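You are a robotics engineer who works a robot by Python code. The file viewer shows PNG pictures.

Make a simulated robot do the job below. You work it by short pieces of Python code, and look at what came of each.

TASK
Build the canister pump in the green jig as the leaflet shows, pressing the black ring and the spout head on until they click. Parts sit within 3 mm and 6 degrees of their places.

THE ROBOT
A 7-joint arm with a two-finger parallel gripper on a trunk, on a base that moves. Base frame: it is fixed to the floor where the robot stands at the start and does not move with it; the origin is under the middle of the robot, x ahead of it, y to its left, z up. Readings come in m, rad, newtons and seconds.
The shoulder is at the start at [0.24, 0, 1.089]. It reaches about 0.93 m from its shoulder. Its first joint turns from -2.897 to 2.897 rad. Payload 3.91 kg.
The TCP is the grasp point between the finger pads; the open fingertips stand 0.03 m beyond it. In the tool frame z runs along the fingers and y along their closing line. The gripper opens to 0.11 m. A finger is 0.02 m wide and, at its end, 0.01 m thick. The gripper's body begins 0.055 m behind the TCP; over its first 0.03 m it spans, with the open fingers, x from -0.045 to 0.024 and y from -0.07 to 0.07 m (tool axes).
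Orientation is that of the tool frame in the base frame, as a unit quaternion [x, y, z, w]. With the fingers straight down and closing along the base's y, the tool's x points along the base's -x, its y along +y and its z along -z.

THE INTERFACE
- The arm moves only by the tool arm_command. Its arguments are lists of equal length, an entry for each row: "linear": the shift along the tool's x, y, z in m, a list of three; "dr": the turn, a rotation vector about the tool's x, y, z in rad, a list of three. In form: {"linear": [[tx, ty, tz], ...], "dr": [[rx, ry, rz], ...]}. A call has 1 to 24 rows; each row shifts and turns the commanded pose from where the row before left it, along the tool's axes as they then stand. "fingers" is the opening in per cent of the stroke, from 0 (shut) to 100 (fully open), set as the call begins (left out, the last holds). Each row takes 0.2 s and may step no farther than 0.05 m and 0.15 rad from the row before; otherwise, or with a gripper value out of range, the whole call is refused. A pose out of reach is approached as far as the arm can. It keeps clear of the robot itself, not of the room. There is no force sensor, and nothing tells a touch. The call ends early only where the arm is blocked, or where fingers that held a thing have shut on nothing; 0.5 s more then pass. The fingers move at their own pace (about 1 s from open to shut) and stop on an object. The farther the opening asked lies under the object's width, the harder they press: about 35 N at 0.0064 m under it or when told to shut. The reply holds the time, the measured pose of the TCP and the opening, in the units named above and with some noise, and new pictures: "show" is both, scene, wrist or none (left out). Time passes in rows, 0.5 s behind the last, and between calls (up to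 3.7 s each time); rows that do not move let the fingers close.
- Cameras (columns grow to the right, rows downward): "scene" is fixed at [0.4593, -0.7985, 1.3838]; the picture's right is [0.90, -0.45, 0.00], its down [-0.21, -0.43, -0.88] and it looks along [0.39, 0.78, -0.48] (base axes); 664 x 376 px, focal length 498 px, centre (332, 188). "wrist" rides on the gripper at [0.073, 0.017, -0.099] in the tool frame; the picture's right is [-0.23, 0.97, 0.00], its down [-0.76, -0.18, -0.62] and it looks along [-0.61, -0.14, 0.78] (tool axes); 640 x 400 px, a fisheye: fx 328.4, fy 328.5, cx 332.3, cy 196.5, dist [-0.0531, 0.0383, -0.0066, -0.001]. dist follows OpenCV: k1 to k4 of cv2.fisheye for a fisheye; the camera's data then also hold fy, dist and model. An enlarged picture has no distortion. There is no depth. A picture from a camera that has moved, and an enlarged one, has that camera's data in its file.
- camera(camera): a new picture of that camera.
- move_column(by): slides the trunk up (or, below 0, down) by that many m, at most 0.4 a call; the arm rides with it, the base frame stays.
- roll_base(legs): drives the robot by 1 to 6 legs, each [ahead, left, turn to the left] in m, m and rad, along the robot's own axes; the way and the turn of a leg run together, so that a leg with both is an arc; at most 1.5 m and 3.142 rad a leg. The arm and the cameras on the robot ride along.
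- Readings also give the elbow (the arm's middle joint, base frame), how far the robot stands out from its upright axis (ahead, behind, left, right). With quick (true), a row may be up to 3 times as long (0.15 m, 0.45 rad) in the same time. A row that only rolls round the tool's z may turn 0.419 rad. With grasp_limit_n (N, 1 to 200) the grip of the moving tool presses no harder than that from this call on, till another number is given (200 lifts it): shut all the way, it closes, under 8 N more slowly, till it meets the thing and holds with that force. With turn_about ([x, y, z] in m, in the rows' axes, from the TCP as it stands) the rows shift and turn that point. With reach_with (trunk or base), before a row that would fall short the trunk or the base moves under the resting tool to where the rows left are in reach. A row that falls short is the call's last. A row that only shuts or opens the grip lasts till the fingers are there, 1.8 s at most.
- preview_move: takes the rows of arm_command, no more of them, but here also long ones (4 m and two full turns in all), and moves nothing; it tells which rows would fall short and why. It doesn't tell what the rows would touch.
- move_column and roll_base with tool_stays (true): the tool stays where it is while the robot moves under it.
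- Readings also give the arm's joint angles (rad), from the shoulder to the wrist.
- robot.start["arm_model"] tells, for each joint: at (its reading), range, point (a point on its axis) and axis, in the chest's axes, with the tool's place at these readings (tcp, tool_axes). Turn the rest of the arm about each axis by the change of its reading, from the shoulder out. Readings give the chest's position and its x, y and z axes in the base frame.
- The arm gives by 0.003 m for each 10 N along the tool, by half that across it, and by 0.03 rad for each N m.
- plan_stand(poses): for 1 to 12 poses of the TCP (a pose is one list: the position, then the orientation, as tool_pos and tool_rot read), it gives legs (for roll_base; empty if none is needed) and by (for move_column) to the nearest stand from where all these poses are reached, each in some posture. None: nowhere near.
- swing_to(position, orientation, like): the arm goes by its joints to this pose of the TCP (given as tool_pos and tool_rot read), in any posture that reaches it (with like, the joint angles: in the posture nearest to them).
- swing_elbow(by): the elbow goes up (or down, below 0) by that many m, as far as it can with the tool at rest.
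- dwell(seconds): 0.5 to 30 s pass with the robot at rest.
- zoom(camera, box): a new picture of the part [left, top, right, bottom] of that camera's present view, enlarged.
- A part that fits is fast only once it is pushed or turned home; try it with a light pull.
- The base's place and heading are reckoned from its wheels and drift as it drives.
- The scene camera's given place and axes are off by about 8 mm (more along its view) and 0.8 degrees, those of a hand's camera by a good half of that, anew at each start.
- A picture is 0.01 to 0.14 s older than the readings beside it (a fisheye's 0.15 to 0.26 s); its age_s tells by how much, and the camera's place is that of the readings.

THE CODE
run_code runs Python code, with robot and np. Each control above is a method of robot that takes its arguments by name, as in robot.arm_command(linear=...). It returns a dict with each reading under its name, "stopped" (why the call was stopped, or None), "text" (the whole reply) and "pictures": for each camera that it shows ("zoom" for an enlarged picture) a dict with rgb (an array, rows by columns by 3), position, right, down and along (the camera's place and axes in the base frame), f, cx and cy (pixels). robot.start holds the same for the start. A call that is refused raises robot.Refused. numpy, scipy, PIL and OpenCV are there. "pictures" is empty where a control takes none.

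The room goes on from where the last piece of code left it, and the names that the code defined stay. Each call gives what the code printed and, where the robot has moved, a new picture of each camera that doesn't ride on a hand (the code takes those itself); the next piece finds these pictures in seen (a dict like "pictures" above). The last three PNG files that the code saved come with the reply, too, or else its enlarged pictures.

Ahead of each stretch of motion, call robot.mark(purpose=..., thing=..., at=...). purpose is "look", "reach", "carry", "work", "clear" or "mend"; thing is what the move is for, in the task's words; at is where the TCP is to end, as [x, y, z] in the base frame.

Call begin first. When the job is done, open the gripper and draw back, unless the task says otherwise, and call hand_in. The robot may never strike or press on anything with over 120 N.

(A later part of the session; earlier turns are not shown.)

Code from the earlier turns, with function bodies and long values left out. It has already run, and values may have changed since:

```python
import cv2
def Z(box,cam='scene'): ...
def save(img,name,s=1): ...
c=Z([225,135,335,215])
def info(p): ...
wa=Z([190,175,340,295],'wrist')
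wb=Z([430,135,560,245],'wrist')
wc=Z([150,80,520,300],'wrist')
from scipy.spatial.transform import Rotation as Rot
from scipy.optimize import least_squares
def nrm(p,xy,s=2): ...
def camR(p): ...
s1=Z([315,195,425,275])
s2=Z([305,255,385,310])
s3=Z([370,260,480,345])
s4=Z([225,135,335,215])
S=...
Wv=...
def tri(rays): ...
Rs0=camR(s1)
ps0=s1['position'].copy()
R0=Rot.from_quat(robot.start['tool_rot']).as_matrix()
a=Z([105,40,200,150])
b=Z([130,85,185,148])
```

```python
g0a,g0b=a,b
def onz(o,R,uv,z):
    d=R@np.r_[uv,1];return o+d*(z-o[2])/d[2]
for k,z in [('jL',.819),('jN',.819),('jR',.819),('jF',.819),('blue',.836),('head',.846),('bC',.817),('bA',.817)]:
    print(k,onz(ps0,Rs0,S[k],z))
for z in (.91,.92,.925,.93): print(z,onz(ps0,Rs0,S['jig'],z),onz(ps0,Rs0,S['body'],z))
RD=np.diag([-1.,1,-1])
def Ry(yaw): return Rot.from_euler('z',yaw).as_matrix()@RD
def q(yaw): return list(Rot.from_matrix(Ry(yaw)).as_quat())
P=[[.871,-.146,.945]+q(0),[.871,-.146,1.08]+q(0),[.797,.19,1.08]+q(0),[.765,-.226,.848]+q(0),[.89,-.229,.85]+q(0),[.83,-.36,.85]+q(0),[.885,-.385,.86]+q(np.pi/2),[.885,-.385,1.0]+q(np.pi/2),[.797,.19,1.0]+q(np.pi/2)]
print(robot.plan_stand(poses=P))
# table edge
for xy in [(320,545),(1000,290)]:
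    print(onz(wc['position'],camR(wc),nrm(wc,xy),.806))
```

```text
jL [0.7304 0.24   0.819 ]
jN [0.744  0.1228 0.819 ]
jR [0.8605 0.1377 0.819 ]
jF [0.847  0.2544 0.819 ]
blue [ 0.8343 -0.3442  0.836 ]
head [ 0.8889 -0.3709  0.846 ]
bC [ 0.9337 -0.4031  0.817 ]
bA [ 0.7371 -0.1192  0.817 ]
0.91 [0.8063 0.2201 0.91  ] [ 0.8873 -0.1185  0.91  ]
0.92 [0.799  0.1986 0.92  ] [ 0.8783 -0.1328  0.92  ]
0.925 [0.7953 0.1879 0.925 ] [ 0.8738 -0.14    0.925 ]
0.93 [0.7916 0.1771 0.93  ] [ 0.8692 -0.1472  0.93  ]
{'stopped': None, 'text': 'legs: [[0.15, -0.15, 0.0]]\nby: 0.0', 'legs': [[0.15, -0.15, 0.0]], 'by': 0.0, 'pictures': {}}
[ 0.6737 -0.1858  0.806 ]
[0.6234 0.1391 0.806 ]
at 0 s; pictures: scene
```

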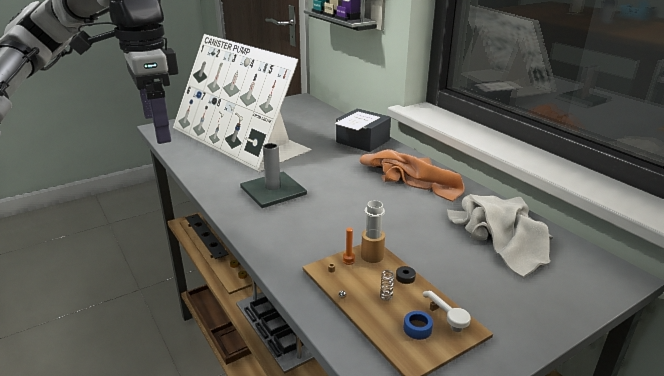

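```python
STOPS=[]
def rec(r,name):
    w=robot.camera(camera='wrist')['pictures']['wrist']
    st=dict(name=name,p=np.array(r['tool_pos']),R=Rot.from_quat(r['tool_rot']).as_matrix(),w=r['gripper_width'],cp=w['position'].copy(),cR=camR(w),img=w,q=np.array(r['joint angles']),r={k:v for k,v in r.items() if k!='pictures'})
    STOPS.append(st);return st
rec(robot.start,'start')
robot.mark(purpose='reach',thing='pump body',at=[0.871,-0.146,0.95])
r=robot.roll_base(legs=[[0.17,-0.12,0.0]])
print(r['text'])
st=rec(r,'rolled')
print(st['R'].T@(st['cp']-st['p']),st['R'].T@st['cR'])
save(st['img']['rgb'],'a.png',2)
```

```text
time: 1.9
tool_pos: [0.712, -0.1227, 1.1067]
tool_rot: [0.003, 1.0, 0.0, 0.0]
gripper_width: 0.1101
joint angles: [-1.183, 1.792, 0.972, 2.243, 1.002, 1.868, 1.925]
elbow: [0.5691, 0.185, 1.1886]
trunk travel left (down, up): [-0.604, 0.078]
robot x, y, heading: [0.1705, -0.1241, -0.006]
stands out: [0.591, 0.34, 0.375, 0.34]
chest position: [0.3074, -0.1228, 1.089]
chest axes: [[1.0, -0.0059, -0.0003], [0.0059, 1.0, 0.0002], [0.0003, -0.0002, 1.0]]
[ 0.073   0.0165 -0.0979] [[-0.2261 -0.7618 -0.6071]
 [ 0.9741 -0.1769 -0.1407]
 [-0.0002 -0.6232  0.7821]]
at 2 s; pictures: scene, a.png
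```

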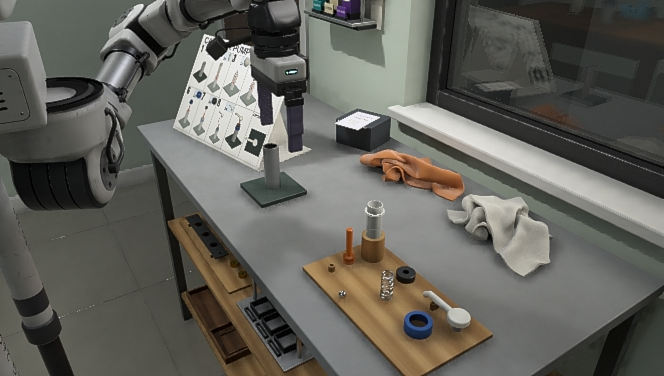

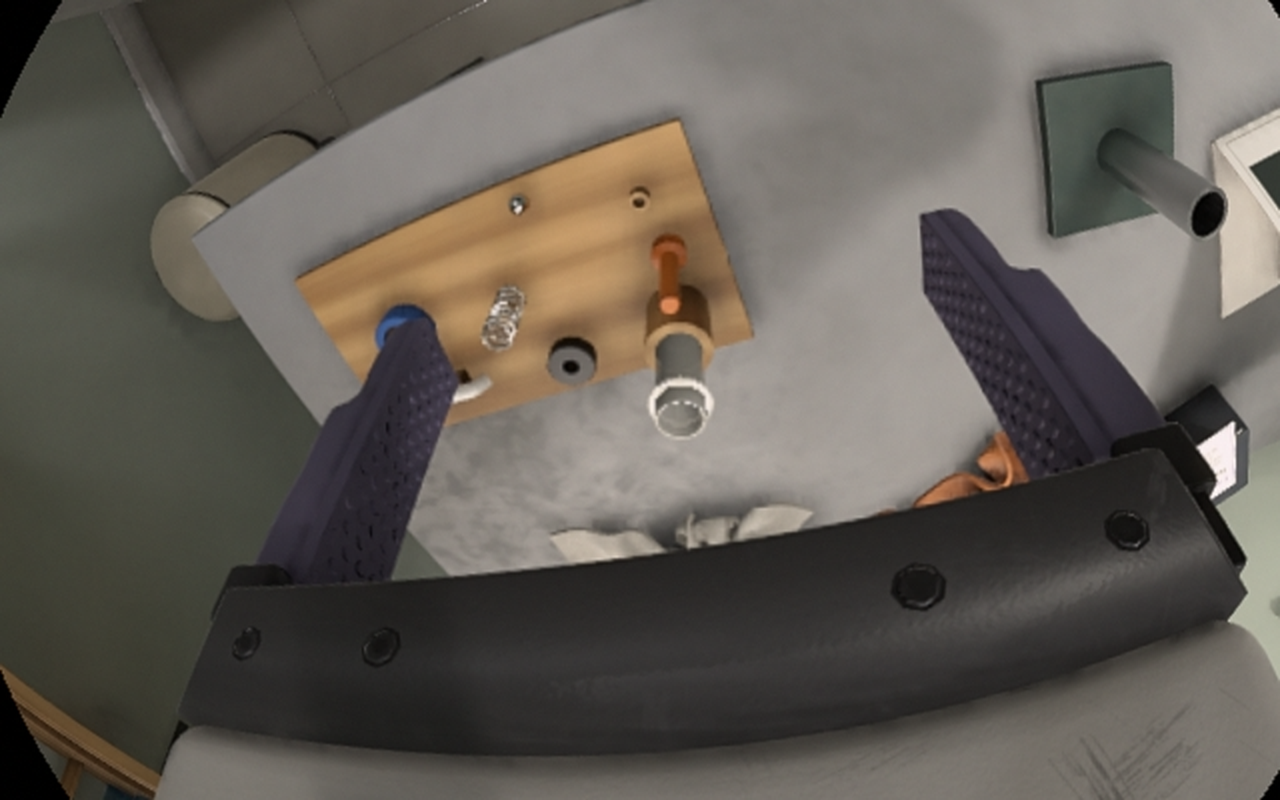

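```python
w1a=Z([240,50,400,225],'wrist');w1b=Z([510,20,625,130],'wrist');w1c=Z([140,85,270,215],'wrist')
save(w1a['rgb'],'a.png',2);save(w1b['rgb'],'b.png',2);save(w1c['rgb'],'c.png',2)
for p in (w1a,w1b,w1c): info(p)
```

```text
{'position': array([ 0.6391, -0.1058,  1.2046]), 'right': array([0.2319, 0.9727, 0.0002]), 'down': array([ 0.7607, -0.1815,  0.6232]), 'along': array([ 0.6062, -0.1444, -0.7821]), 'f': 1085.2, 'cx': 367.4, 'cy': 542.4, 'age_s': 0.223, 'rgb': (640, 640, 3)}
{'position': array([ 0.6391, -0.1058,  1.2046]), 'right': array([0.2319, 0.9727, 0.0002]), 'down': array([ 0.7607, -0.1815,  0.6232]), 'along': array([ 0.6062, -0.1444, -0.7821]), 'f': 693.7, 'cx': -431.3, 'cy': 723.2, 'age_s': 0.223, 'rgb': (640, 640, 3)}
{'position': array([ 0.6391, -0.1058,  1.2046]), 'right': array([0.2319, 0.9727, 0.0002]), 'down': array([ 0.7607, -0.1815,  0.6232]), 'along': array([ 0.6062, -0.1444, -0.7821]), 'f': 1231.7, 'cx': 877.0, 'cy': 533.9, 'age_s': 0.223, 'rgb': (640, 640, 3)}
at 2 s; pictures: a.png, b.png, c.png
```

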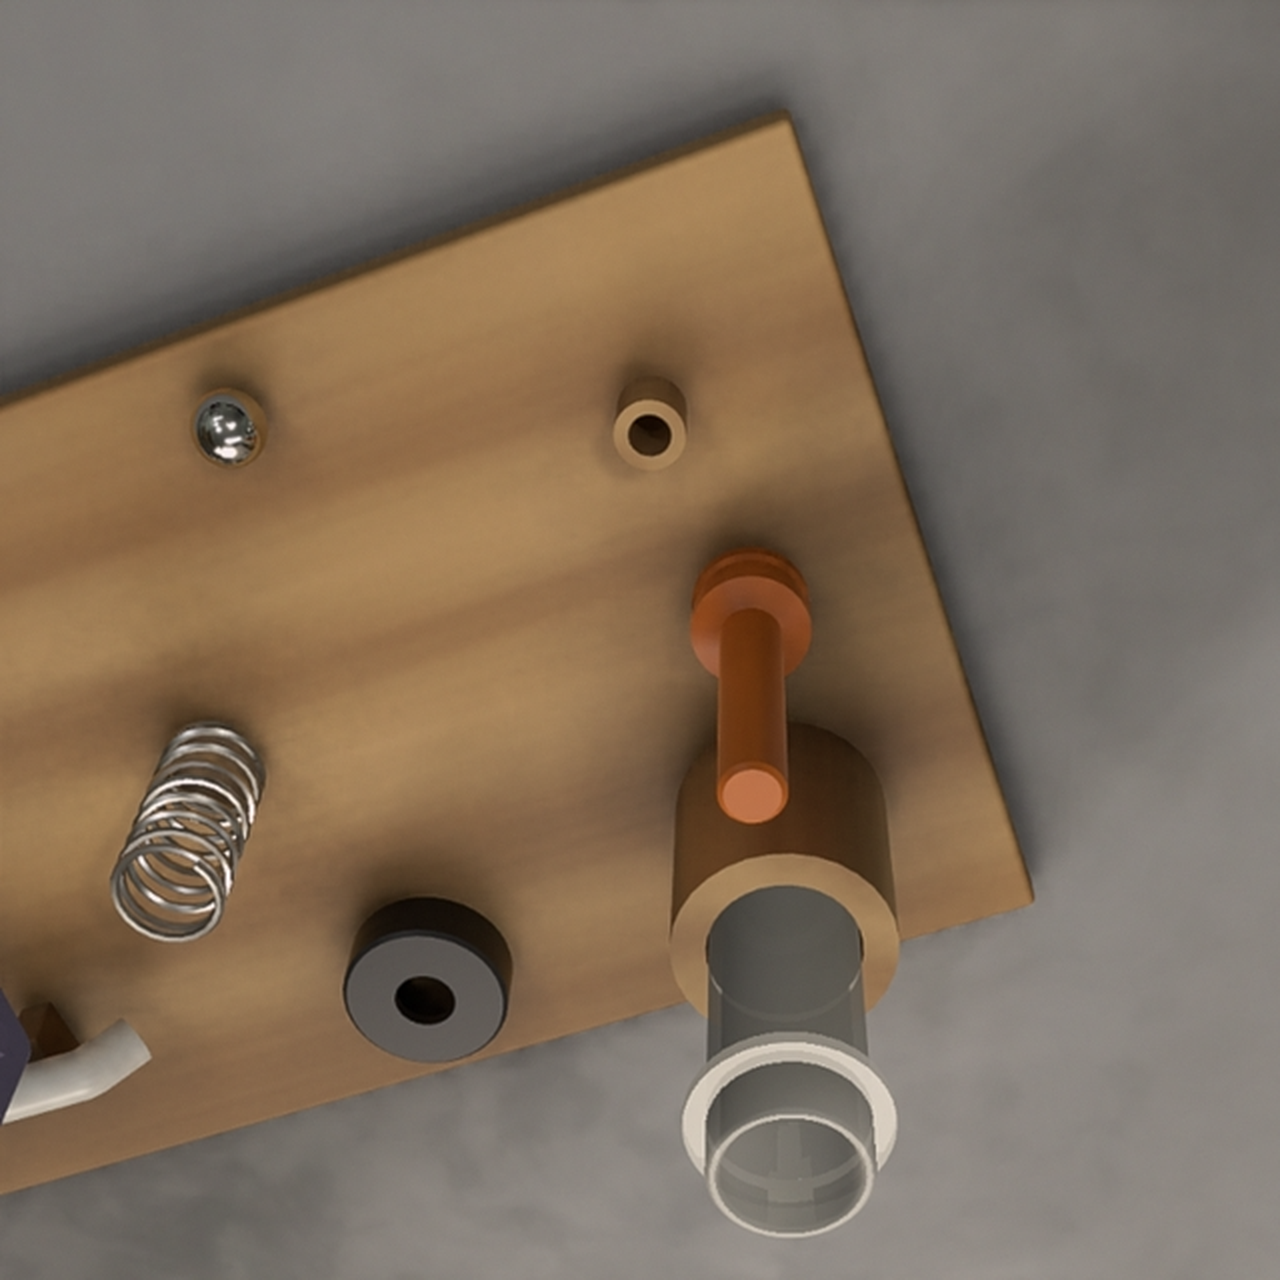

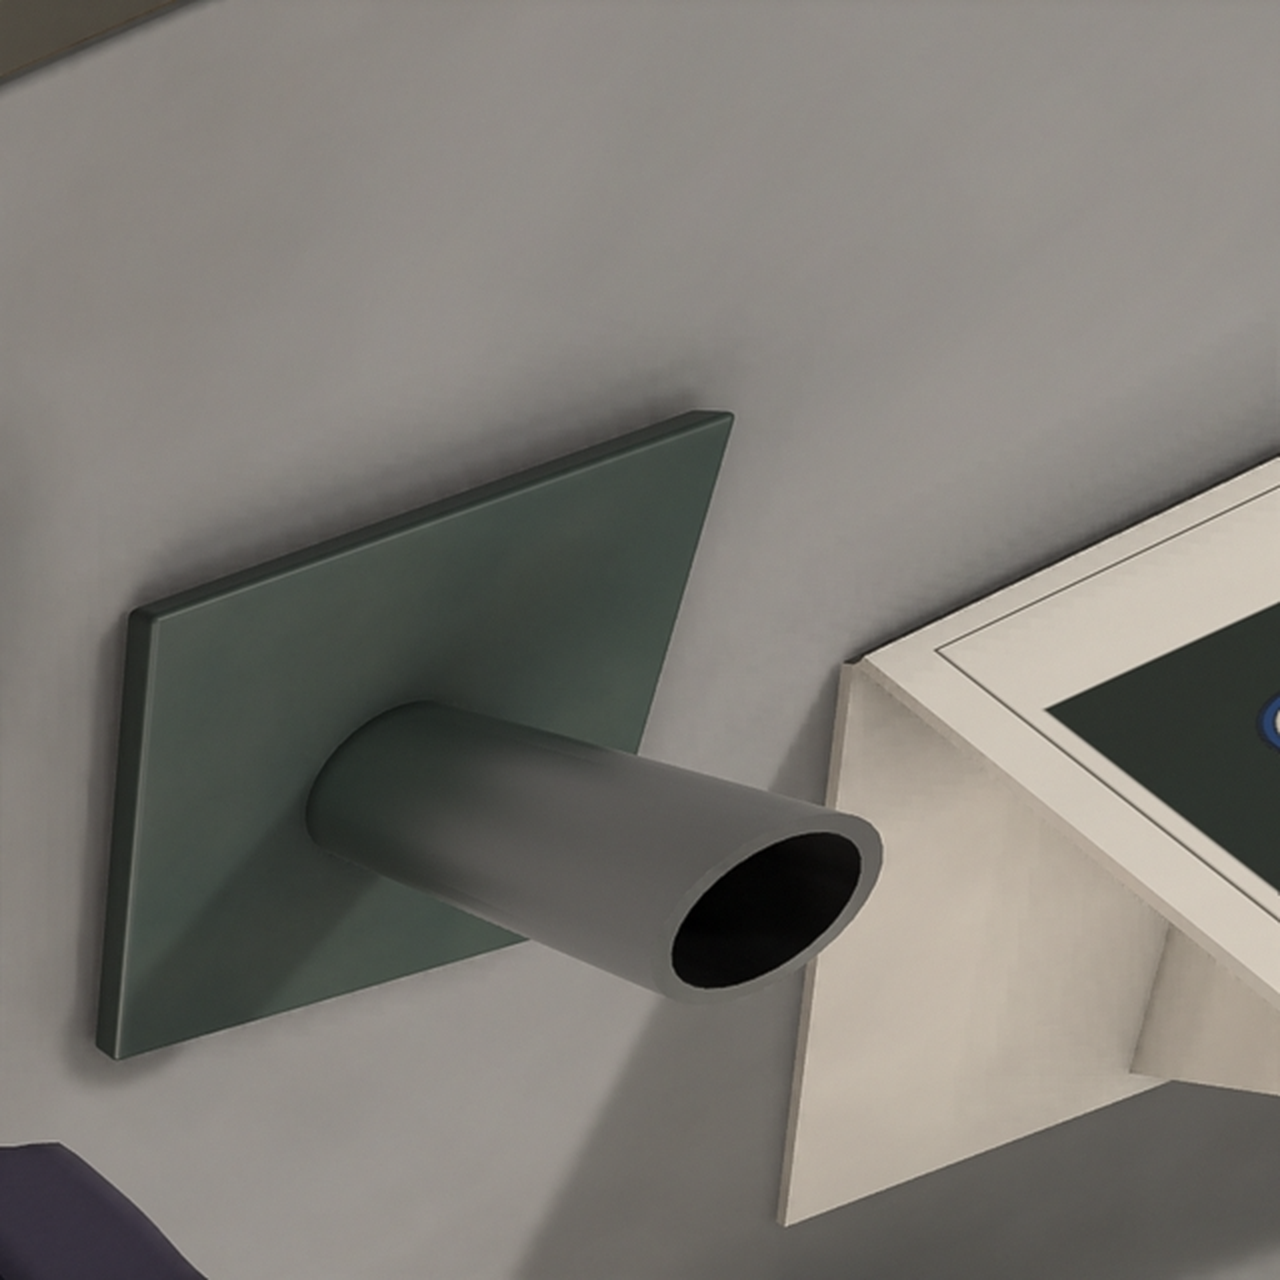

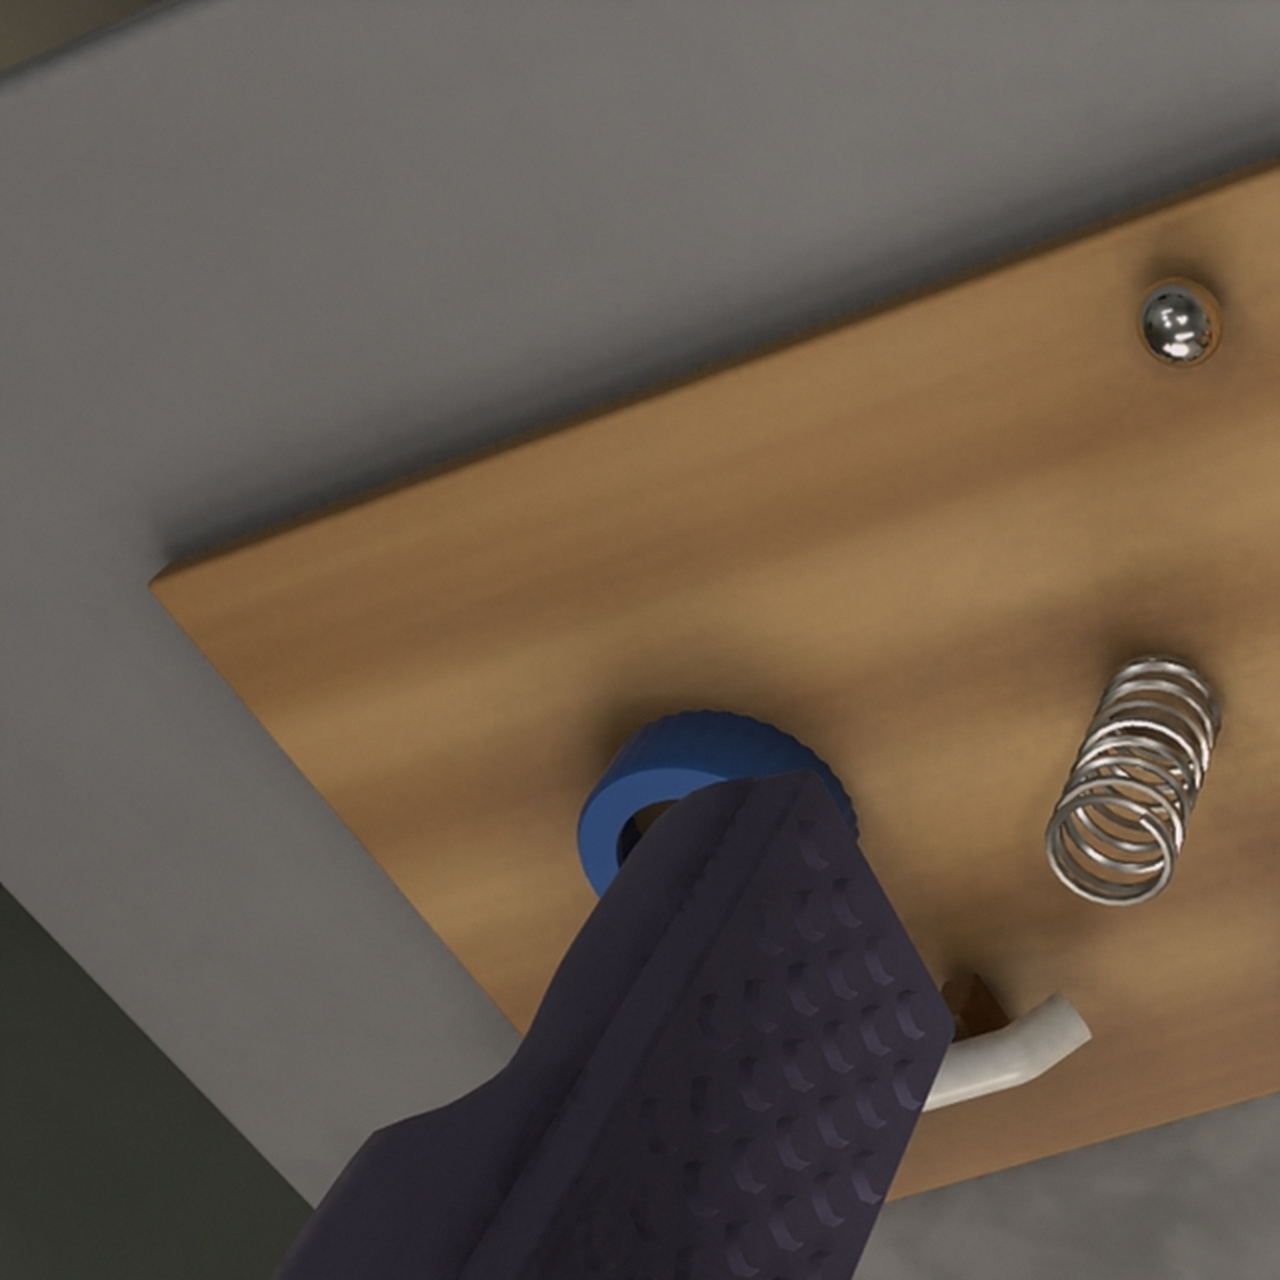

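```python
g1a=Z([235,50,345,112]);g1b=Z([235,95,345,157]);w1d=Z([430,85,530,185],'wrist')
save(g1a['rgb'],'a.png',2);save(g1b['rgb'],'b.png',2);save(w1d['rgb'],'c.png',2)
info(g1a)
```

```text
{'position': array([ 0.4593, -0.7985,  1.3838]), 'right': array([ 0.8953, -0.4455,  0.    ]), 'down': array([-0.2144, -0.4309, -0.8766]), 'along': array([ 0.3905,  0.7848, -0.4813]), 'f': 3004.5, 'cx': 585.5, 'cy': 833.9, 'age_s': 0.128, 'rgb': (376, 664, 3)}
at 2 s; pictures: a.png, b.png, c.png
```

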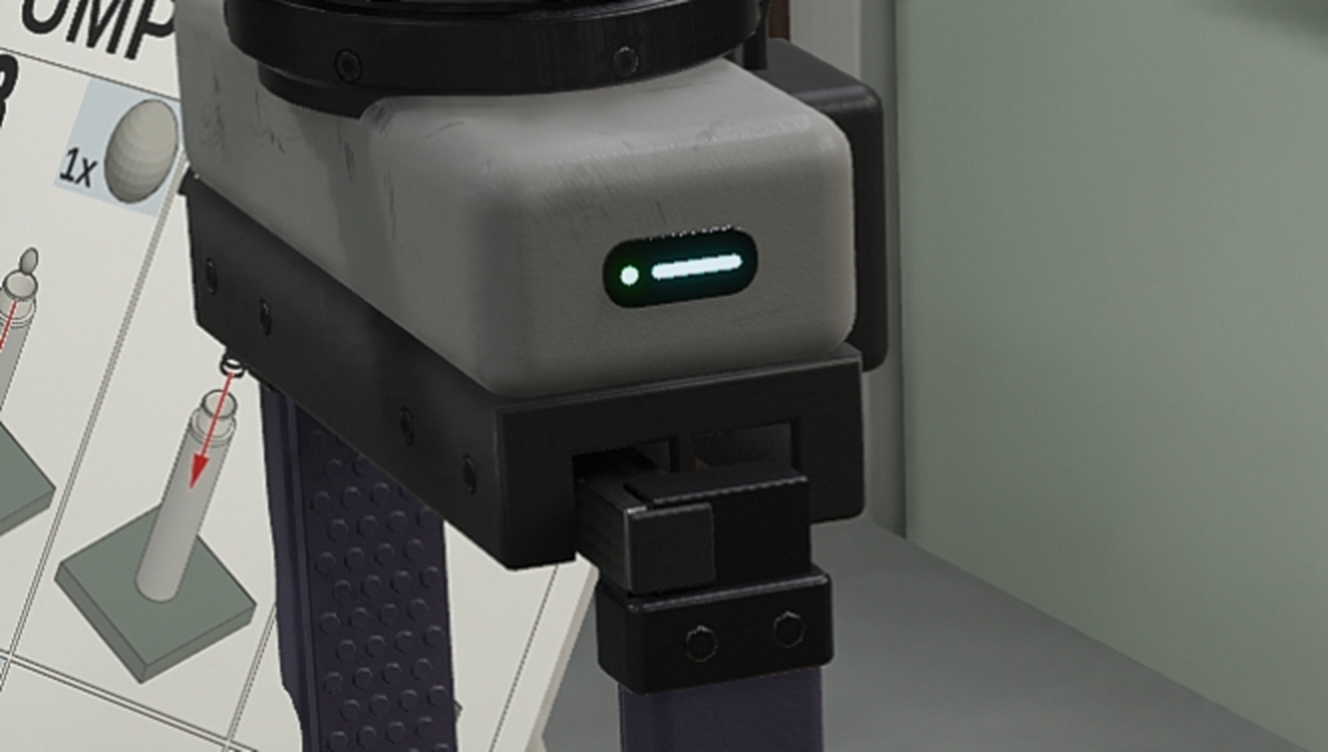

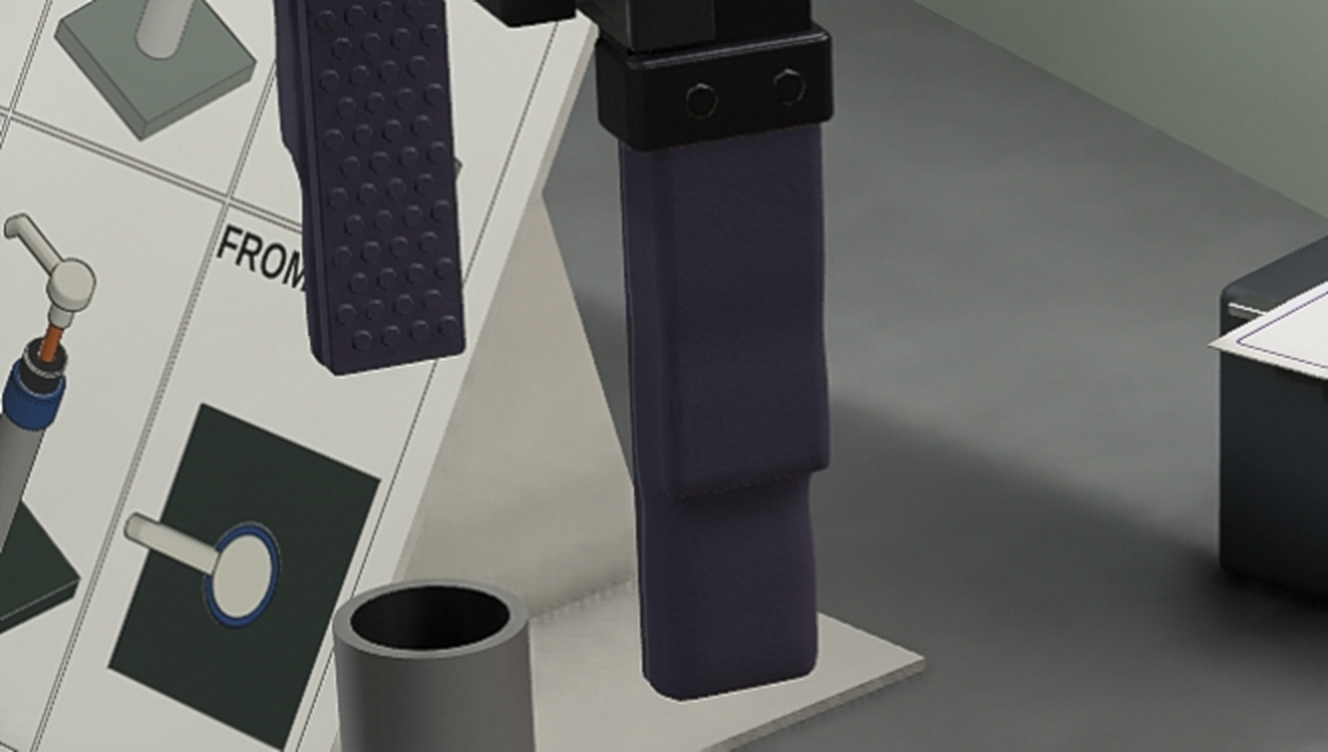

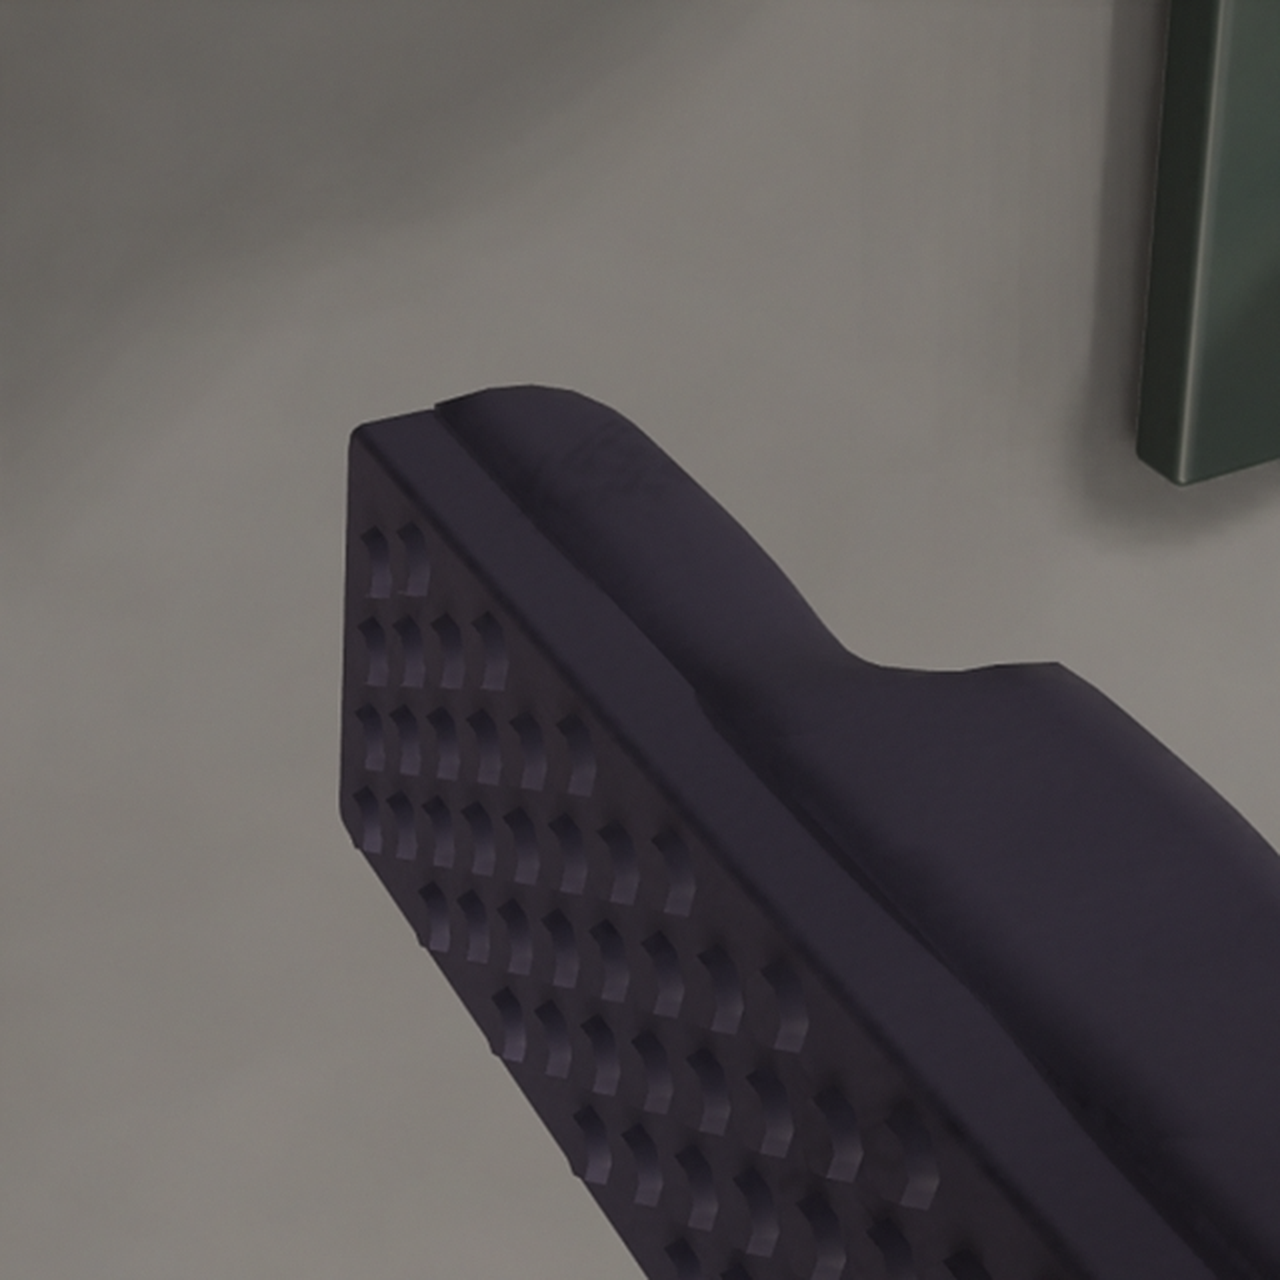

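```python
OBS=[]
def ob(kind,stop,name,uv,sig=1.0): OBS.append((kind,stop,name,np.array(uv),sig))
for k in S: ob('S',None,k,S[k],3 if k=='spring' else 1)
for k in Wv: ob('W',0,k,Wv[k],3 if k=='spring' else 1)
for k,xy in dict(ball=(229,427),tube=(650,434),pist=(753,794),hold=(785,948),body=(790,1176),black=(425,1000),spring=(168,890),bA=(790,122),bB=(1033,902)).items(): ob('W',1,k,nrm(w1a,xy),3 if k=='spring' else 1)
for k,xy in dict(jN=(154,619),jL=(735,415),jR=(118,1060),jig=(765,911)).items(): ob('W',1,k,nrm(w1b,xy),2)
ob('WT',1,'pad++',nrm(w1d,(351,427)),2);ob('WT',1,'pad-+',nrm(w1d,(338,817)),2)
ob('WT',1,'pad+-',nrm(w1c,(815,769)),2);ob('WT',1,'pad--',nrm(w1c,(956,1028)),2)
ob('ST',1,'pad++',nrm(g1b,(334,376)),1.5);ob('ST',1,'pad-+',nrm(g1b,(466,353)),1.5);ob('ST',0,'pad++',nrm(g0b,(524,405)),1.5)
ob('ST',0,'led',nrm(g0a,(619,180)));ob('ST',1,'led',nrm(g1a,(629.5,275.5)))
MP=np.array([0.073,0.017,-0.099])
MR=Rot.from_matrix([s['R'].T@s['cR'] for s in STOPS]).mean().as_matrix()
def toolpose(st):
    R=st['cR']@MR.T; return st['cp']-R@MP,R
INIT={'blue':[.834,-.344,.836],'head':[.889,-.371,.846],'bC':[.934,-.403,.817],'jF':[.847,.254,.819]}
ZPRI={'blue':.836,'head':.846}
CAL={}
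def BA(verbose=True,sp=0.0003,sr=0.0007):
    names=sorted({o[2] for o in OBS if o[0] in('S','W')}); tn=sorted({o[2] for o in OBS if o[0] in('ST','WT') and not o[2].startswith('pad')})
    used=sorted({o[1] for o in OBS if o[1] is not None})
    TP={i:toolpose(STOPS[i]) for i in used}
    def unpack(x):
        d={};i=0
        for k,n in [('s',6),('w',6),('b0',3),('pad',3)]+[(('P',k),3) for k in names]+[(('T',k),3) for k in tn]+[(('st',k),6) for k in used]:
            d[k]=x[i:i+n];i+=n
        return d
    N=18+3*len(names)+3*len(tn)+6*len(used);x0=np.zeros(N);d=unpack(x0)
    d['pad'][:]=[.01,.0005,.03]
    for k in names: d['P',k][:]=CAL.get('P',{}).get(k,INIT.get(k,[.82,-.1,.85]))
    for k in tn: d['T',k][:]=CAL.get('T',{}).get(k,INIT.get(k,[0.005,-.06,-.09]))
    def res(x):
        d=unpack(x);out=[]
        Rs=Rot.from_rotvec(d['s'][3:]).as_matrix()@Rs0;ps=ps0+d['s'][:3]
        Rm=Rot.from_rotvec(d['w'][3:]).as_matrix()@MR;pm=MP+d['w'][:3]
        T={}
        for i in used:
            p,R=TP[i];e=d['st',i];p=p+e[:3];R=Rot.from_rotvec(e[3:]).as_matrix()@R
            if i==0:
                Q=Rot.from_euler('z',d['b0'][2]).as_matrix();p=Q@p+np.r_[d['b0'][:2],0];R=Q@R
            T[i]=(p,R)
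        for kind,i,k,uv,sig in OBS:
            if kind in('S','W'): X=d['P',k]
            else:
                if k.startswith('pad'):
                    a,b,c=d['pad'];t=np.array([a*(1 if k[3]=='+' else -1),(STOPS[i]['w']/2+b)*(1 if k[4]=='+' else -1),c])
                else: t=d['T',k]
                X=T[i][0]+T[i][1]@t
            if kind[0]=='S': c=Rs.T@(X-ps);s=0.0003*sig
            else: c=Rm.T@(T[i][1].T@(X-T[i][0])-pm);s=0.0007*sig
            out+=list((c[:2]/c[2]-uv)/s)
        out+=list(d['s'][:3]/.008)+list(d['s'][3:]/.012)+list(d['w'][:3]/.004)+list(d['w'][3:]/.007)+list(d['b0']/[.004,.004,.006])
        out+=list((d['pad']-[.01,.0005,.03])/[.001,.0005,.0005])
        for i in used: out+=list(d['st',i][:3]/sp)+list(d['st',i][3:]/sr)
        for grp in (['jL','jN','jR','jF'],['bA','bB','bC']):
            z=np.array([d['P',k][2] for k in grp]);out+=list((z-z.mean())/.0002)
        out+=list((np.mean([d['P',k] for k in ['jL','jN','jR','jF']],0)-d['P','jig'])[:2]/.0004)
        for k,z in ZPRI.items(): out.append((d['P',k][2]-z)/.01)
        for k in tn: out+=list((d['T',k]-INIT.get(k,[0.005,-.06,-.09]))/.03)
        return np.array(out)
    f=least_squares(res,x0,x_scale=.001);d=unpack(f.x)
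    sd=unpack(np.sqrt(np.diag(np.linalg.inv(f.jac.T@f.jac))))
    CAL.update(Rs=Rot.from_rotvec(d['s'][3:]).as_matrix()@Rs0,ps=ps0+d['s'][:3],Rm=Rot.from_rotvec(d['w'][3:]).as_matrix()@MR,pm=MP+d['w'][:3],P={k:d['P',k].copy() for k in names},T={k:d['T',k].copy() for k in tn},pad=d['pad'].copy(),st={i:d['st',i].copy() for i in used})
    if verbose:
        print('cost',2*f.cost,len(f.fun)-N)
        for k in d: print(k,d[k],'+-',np.round(sd[k]*1000,1))
        for j,o in enumerate(OBS):
            e=f.fun[2*j:2*j+2]
            if np.abs(e).max()>1.8: print('  res',o[:3],e)
BA()
```

```text
cost 21.356249139333965 56
s [-0.0038 -0.0053 -0.0024  0.0003  0.0024 -0.0108] +- [2.6 5.1 3.5 3.2 2.5 2.6]
w [-0.0031 -0.0031  0.0063 -0.0047  0.0033  0.0047] +- [0.6 0.7 1.  3.4 2.5 2.4]
b0 [ 0.0016  0.0006 -0.006 ] +- [1.3 1.6 1.7]
pad [0.0096 0.0006 0.0299] +- [0.1 0.4 0.5]
('P', 'bA') [ 0.7416 -0.122   0.8096] +- [0.9 1.  2.3]
('P', 'bB') [ 0.9078 -0.1062  0.8095] +- [2.  1.3 2.3]
('P', 'bC') [ 0.9362 -0.4106  0.8096] +- [2.3 2.2 2.3]
('P', 'ball') [ 0.7664 -0.2317  0.8173] +- [1.2 1.1 2.3]
('P', 'black') [ 0.892  -0.2363  0.8236] +- [1.9 1.3 2.4]
('P', 'blue') [ 0.8318 -0.356   0.836 ] +- [ 7.   8.9 10. ]
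('P', 'body') [ 0.8729 -0.1546  0.9253] +- [1.5 0.8 1.6]
('P', 'head') [ 0.8858 -0.3833  0.846 ] +- [ 8.1  8.6 10. ]
('P', 'hold') [ 0.8729 -0.1539  0.8599] +- [1.6 1.  2. ]
('P', 'jF') [0.8543 0.2479 0.8144] +- [1.7 3.4 2.3]
('P', 'jL') [0.7376 0.2357 0.8143] +- [1.  3.1 2.3]
('P', 'jN') [0.7499 0.1179 0.8143] +- [0.9 2.  2.3]
('P', 'jR') [0.8663 0.1302 0.8144] +- [1.6 2.3 2.3]
('P', 'jig') [0.8022 0.1828 0.9202] +- [1.2 2.7 1.6]
('P', 'pist') [ 0.8247 -0.149   0.8833] +- [1.2 0.9 1.8]
('P', 'spring') [ 0.834  -0.2631  0.8576] +- [1.6 1.4 2.2]
('P', 'tube') [ 0.7837 -0.1575  0.8226] +- [1.1 1.  2.2]
('T', 'led') [ 0.0054 -0.0543 -0.086 ] +- [0.7 1.9 1.1]
('st', 0) [ 0.      0.     -0.0001  0.0003  0.0001 -0.0001] +- [0.3 0.3 0.3 0.7 0.6 0.7]
('st', 1) [-0.      0.      0.0001 -0.0003 -0.      0.0001] +- [0.3 0.3 0.3 0.7 0.6 0.7]
at 2 s; pictures: none, as the robot has not moved
```

```python
p_,R_=toolpose(STOPS[-1]);CMD=dict(p=p_.copy(),R=R_.copy())
print(p_,Rot.from_matrix(R_@RD.T).as_rotvec())
def dense(pts,rad):
    pts=[np.array(p,float) for p in pts];out=[pts[0]]
    rads=rad if hasattr(rad,'__len__') else [rad]*len(pts)
    for i in range(1,len(pts)-1):
        a,b,c=pts[i-1:i+2];la,lc=np.linalg.norm(a-b),np.linalg.norm(c-b)
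        ra=min(rads[i-1],la*(1 if i==1 else .5));rc=min(rads[i-1],lc*(1 if i==len(pts)-2 else .5))
        A=b+(a-b)/la*ra;C=b+(c-b)/lc*rc
        for t in np.linspace(0,1,20): out.append((1-t)**2*A+2*t*(1-t)*b+t*t*C)
    out.append(pts[-1]);return np.array(out)
def plan(pts,R1=None,v=0.22,acc=0.4,rad=0.04,turn=(0,1),n=None):
    D=dense([CMD['p']]+list(pts),rad);s=np.r_[0,np.cumsum(np.linalg.norm(np.diff(D,axis=0),axis=1)+1e-12)];L=s[-1]
    R1=CMD['R'] if R1 is None else R1;rv=Rot.from_matrix(R1@CMD['R'].T).as_rotvec()
    vv=min(v,np.sqrt(L*acc));ta=vv/acc;T=L/vv+ta
    n=n or max(1,int(np.ceil(T/.2)));t=np.arange(1,n+1)/n*T
    ss=np.where(t<ta,.5*acc*t*t,np.where(t<T-ta,.5*acc*ta*ta+vv*(t-ta),L-.5*acc*(T-t)**2))
    Ps=np.array([np.interp(ss,s,D[:,k]) for k in range(3)]).T
    fr=np.clip((t/T-turn[0])/(turn[1]-turn[0]),0,1)
    return [(p,Rot.from_rotvec(rv*f).as_matrix()@CMD['R']) for p,f in zip(Ps,fr)]
def rows(poses):
    p,R=CMD['p'],CMD['R'];lin=[];dr=[]
    for p1,R1 in poses:
        lin.append([float(x) for x in R.T@(p1-p)]);dr.append([float(x) for x in Rot.from_matrix(R.T@R1).as_rotvec()]);p,R=p1,R1
    return dict(linear=lin,dr=dr)
def run(poses,name,**kw):
    r=robot.arm_command(**rows(poses),**kw)
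    CMD['p'],CMD['R']=poses[-1][0].copy(),poses[-1][1].copy()
    st=rec(r,name);st['cmd']=(CMD['p'].copy(),CMD['R'].copy());p,R=toolpose(st)
    print(f"[{len(STOPS)-1}] {name} rows {len(poses)} t={r['time']} stopped={r['stopped']} w={r['gripper_width']} cmd",CMD['p'],'| cam-cmd mm',np.round((p-CMD['p'])*1000,2),'read-cmd',np.round((st['p']-CMD['p'])*1000,1),'rot mrad',np.round(Rot.from_matrix(R@CMD['R'].T).as_rotvec()*1000,1),'q',r['joint angles'],'elbow',r['elbow'])
    if r['stopped']: print(r['text'])
    return r
def go(pts,name,R1=None,v=0.22,acc=0.4,rad=0.04,turn=(0,1),n=None,**kw): return run(plan(pts,R1,v,acc,rad,turn,n),name,**kw)
def grip(f,name,**kw): return run([(CMD['p'],CMD['R'])],name,fingers=f,**kw)
def pct(w): return float(w/0.11*100)
def wcam(st=None):
    st=STOPS[-1] if st is None else st;p,R=toolpose(st);return p+R@CAL['pm'],R@CAL['Rm']
def cam(which,st=None): return (CAL['ps'],CAL['Rs']) if which=='scene' else wcam(st)
def rawpix(X,which):
    o,R=cam(which);c=R.T@(np.array(X)-o)
    if which=='scene': return np.array([332,188])+497.7*c[:2]/c[2]
    rr=np.hypot(c[0],c[1]);th=np.arctan2(rr,c[2]);k=[-0.0531,0.0383,-0.0066,-0.001]
    td=th*(1+k[0]*th**2+k[1]*th**4+k[2]*th**6+k[3]*th**8);return np.array([332.3,196.5])+328.4*td*c[:2]/rr
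def look(X,which,h=None):
    u=rawpix(X,which)
    if which=='scene': h=h or 31;hx,hy,W,H=int(h*664/376),h,664,376
    else: h=h or 55;hx,hy,W,H=h,h,640,400
    x=int(round(np.clip(u[0],hx,W-hx)));y=int(round(np.clip(u[1],hy,H-hy)))
    p=Z([x-hx,y-hy,x+hx,y+hy],which);p['which']=which;p['stop']=len(STOPS)-1;return p
def proj(p,X):
    o,R=cam(p['which'],STOPS[p['stop']]);c=(np.array(X)-o)@R
    return np.stack([p['cx']+p['f']*c[...,0]/c[...,2],p['cy']+p['f']*c[...,1]/c[...,2]],-1)
B=CAL['P']['body']
ps=plan([[B[0]-0.002,B[1],1.04],[B[0],B[1],0.985]],RD,rad=.06)
print(robot.preview_move(**rows(ps))['text'])
robot.mark(purpose='reach',thing='pump body',at=[float(B[0]),float(B[1]),0.945])
r=run(ps,'above body',fingers=pct(.046))
print(r['text'])
w2a=look(B,'wrist',110);save(w2a['rgb'],'a.png',2);save(STOPS[-1]['img']['rgb'],'b.png',2)
g2a=look(CMD['p']+[0,0,0.02],'scene',60);save(g2a['rgb'],'c.png',2)
```

```text
[ 0.712  -0.1233  1.1056] [-0.0004  0.0002 -0.006 ]
every row is in reach
[2] above body rows 8 t=4.0 stopped=None w=0.0455 cmd [ 0.8729 -0.1546  0.985 ] | cam-cmd mm [0.83 0.47 0.78] read-cmd [0.5 2.5 0.6] rot mrad [-1.7  2.  -6.4] q [-0.908, 1.73, 1.421, 1.895, 1.37, 1.662, 2.131] elbow [0.6566, 0.1309, 1.1528]
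time: 4.0
tool_pos: [0.8734, -0.1521, 0.9856]
tool_rot: [0.003, 1.0, 0.0, -0.001]
gripper_width: 0.0455
joint angles: [-0.908, 1.73, 1.421, 1.895, 1.37, 1.662, 2.131]
elbow: [0.6566, 0.1309, 1.1528]
joints allow a turn about the tool's z of: [0.873, -5.236]
trunk travel left (down, up): [-0.604, 0.078]
robot x, y, heading: [0.171, -0.1245, -0.006]
stands out: [0.756, 0.34, 0.34, 0.34]
chest position: [0.3075, -0.1229, 1.0891]
chest axes: [[1.0, -0.0059, 0.0], [0.0059, 1.0, 0.0], [0.0, 0.0, 1.0]]
at 4 s; pictures: scene, a.png, b.png, c.png
```

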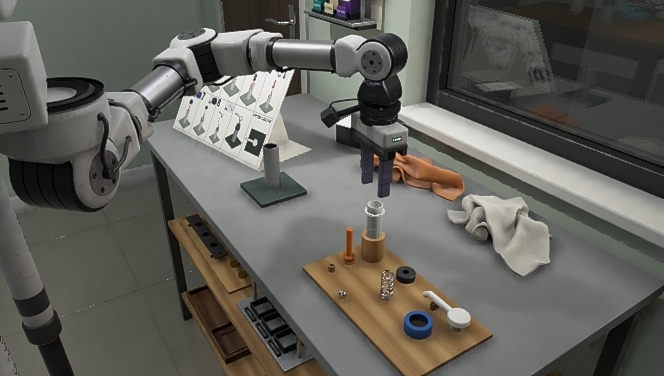

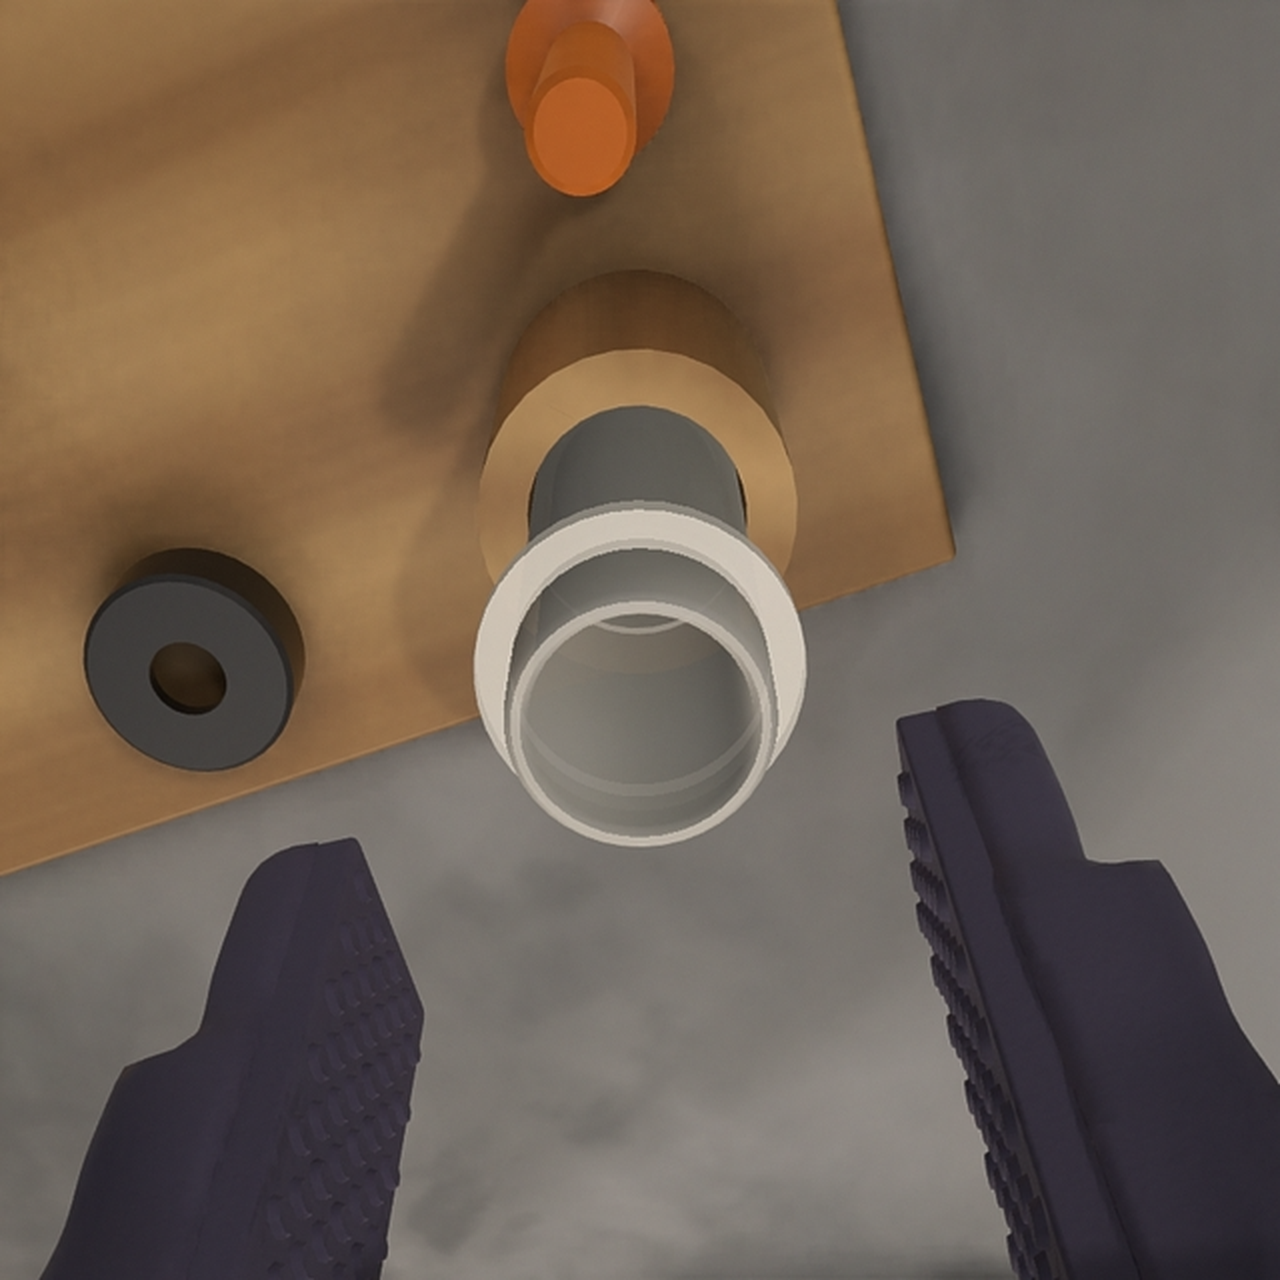

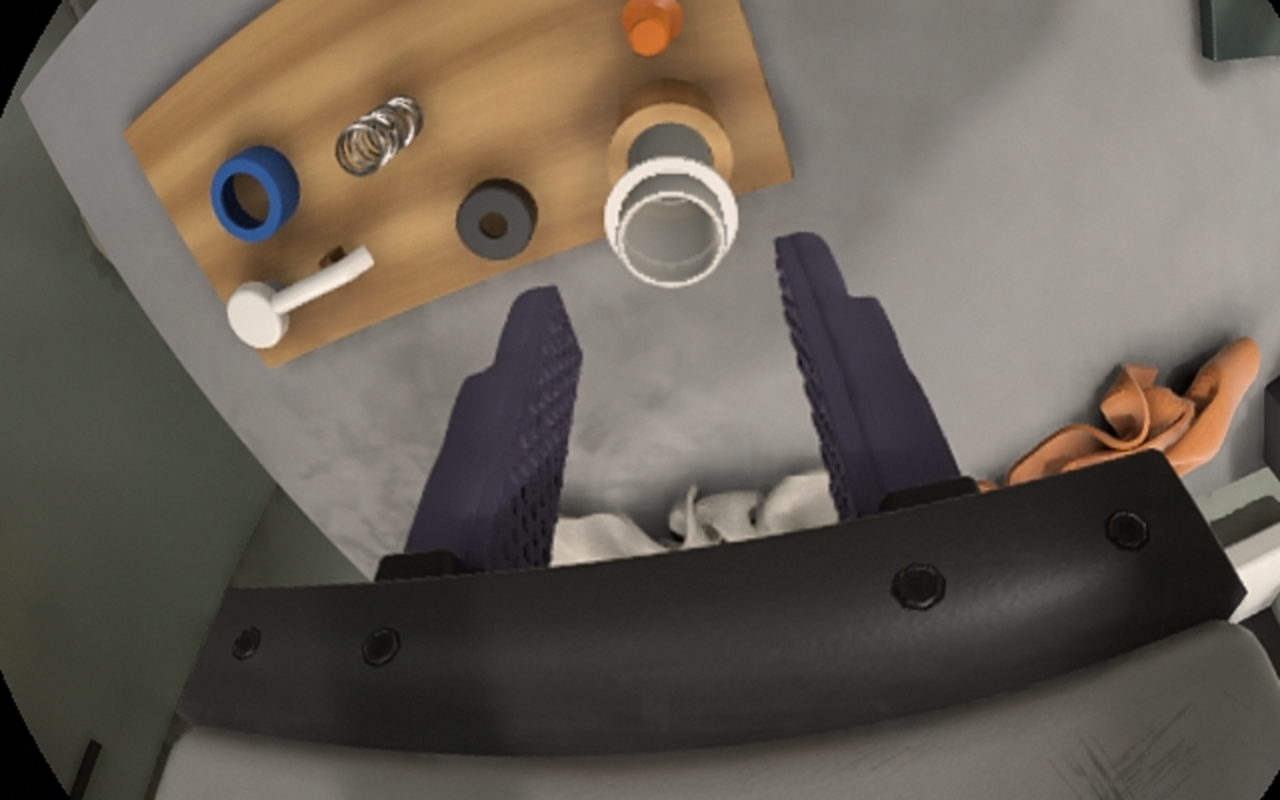

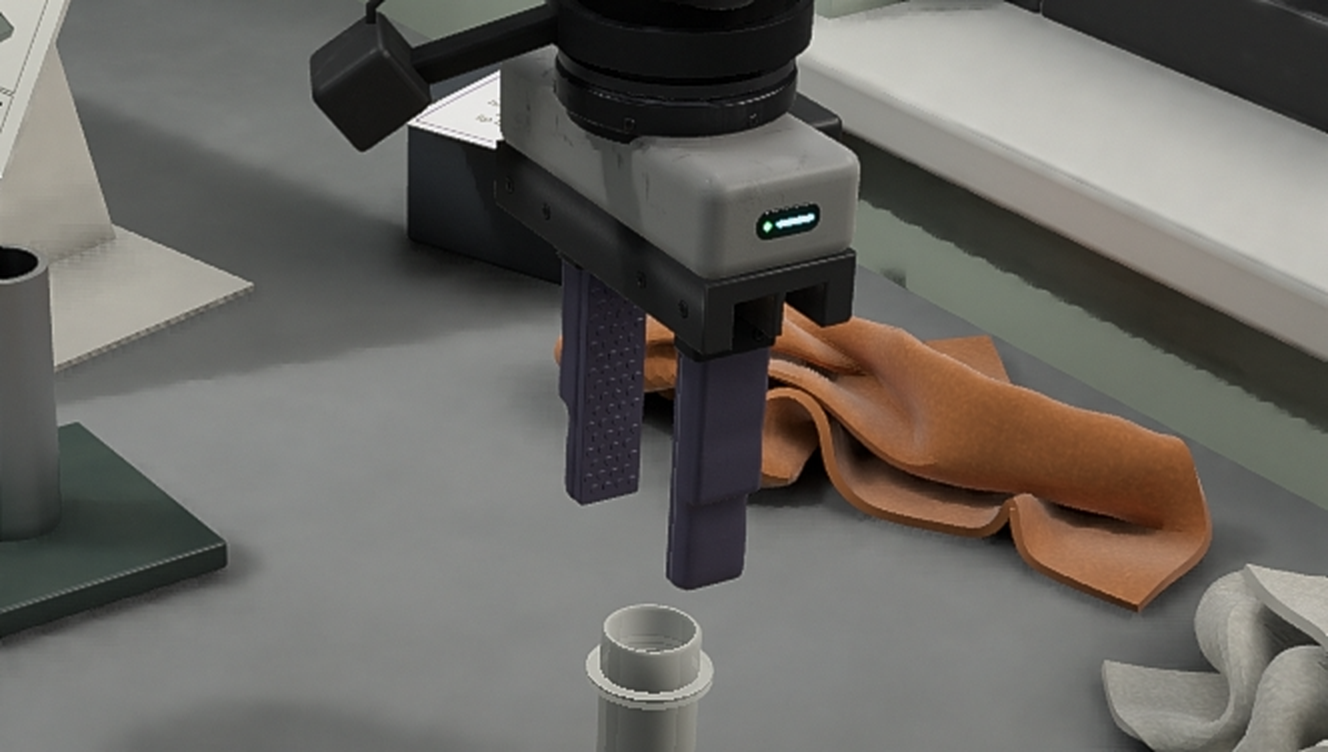

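```python
w2b=Z([95,45,235,190],'wrist');save(w2b['rgb'],'a.png',2)
g2b=look(CMD['p']+[0,0,-0.04],'scene');save(g2b['rgb'],'b.png',2)
w2c=Z([580,0,640,60],'wrist');save(w2c['rgb'],'c.png',2)
def led(add=True):
    st=STOPS[-1];p,R=toolpose(st);X=p+R@CAL['T']['led'];z=look(X,'scene');u=proj(z,X)
    g=z['rgb'][...,1].astype(float);n,lab,stats,cen=cv2.connectedComponentsWithStats((g>170).astype(np.uint8))
    ok=[i for i in range(1,n) if 8<stats[i,4]<130 and stats[i,2]<15]
    i=min(ok,key=lambda i:np.linalg.norm(cen[i]+.5-u));c=cen[i]+.5
    print('led pred',u,'found',c,stats[i])
    if add and np.linalg.norm(c-u)<12: ob('ST',len(STOPS)-1,'led',nrm(z,c,1),.5)
led()
```

```text
led pred [332.5971 187.743 ] found [329.1286 189.2143] [326 185   6   8  35]
at 4 s; pictures: a.png, b.png, c.png
```

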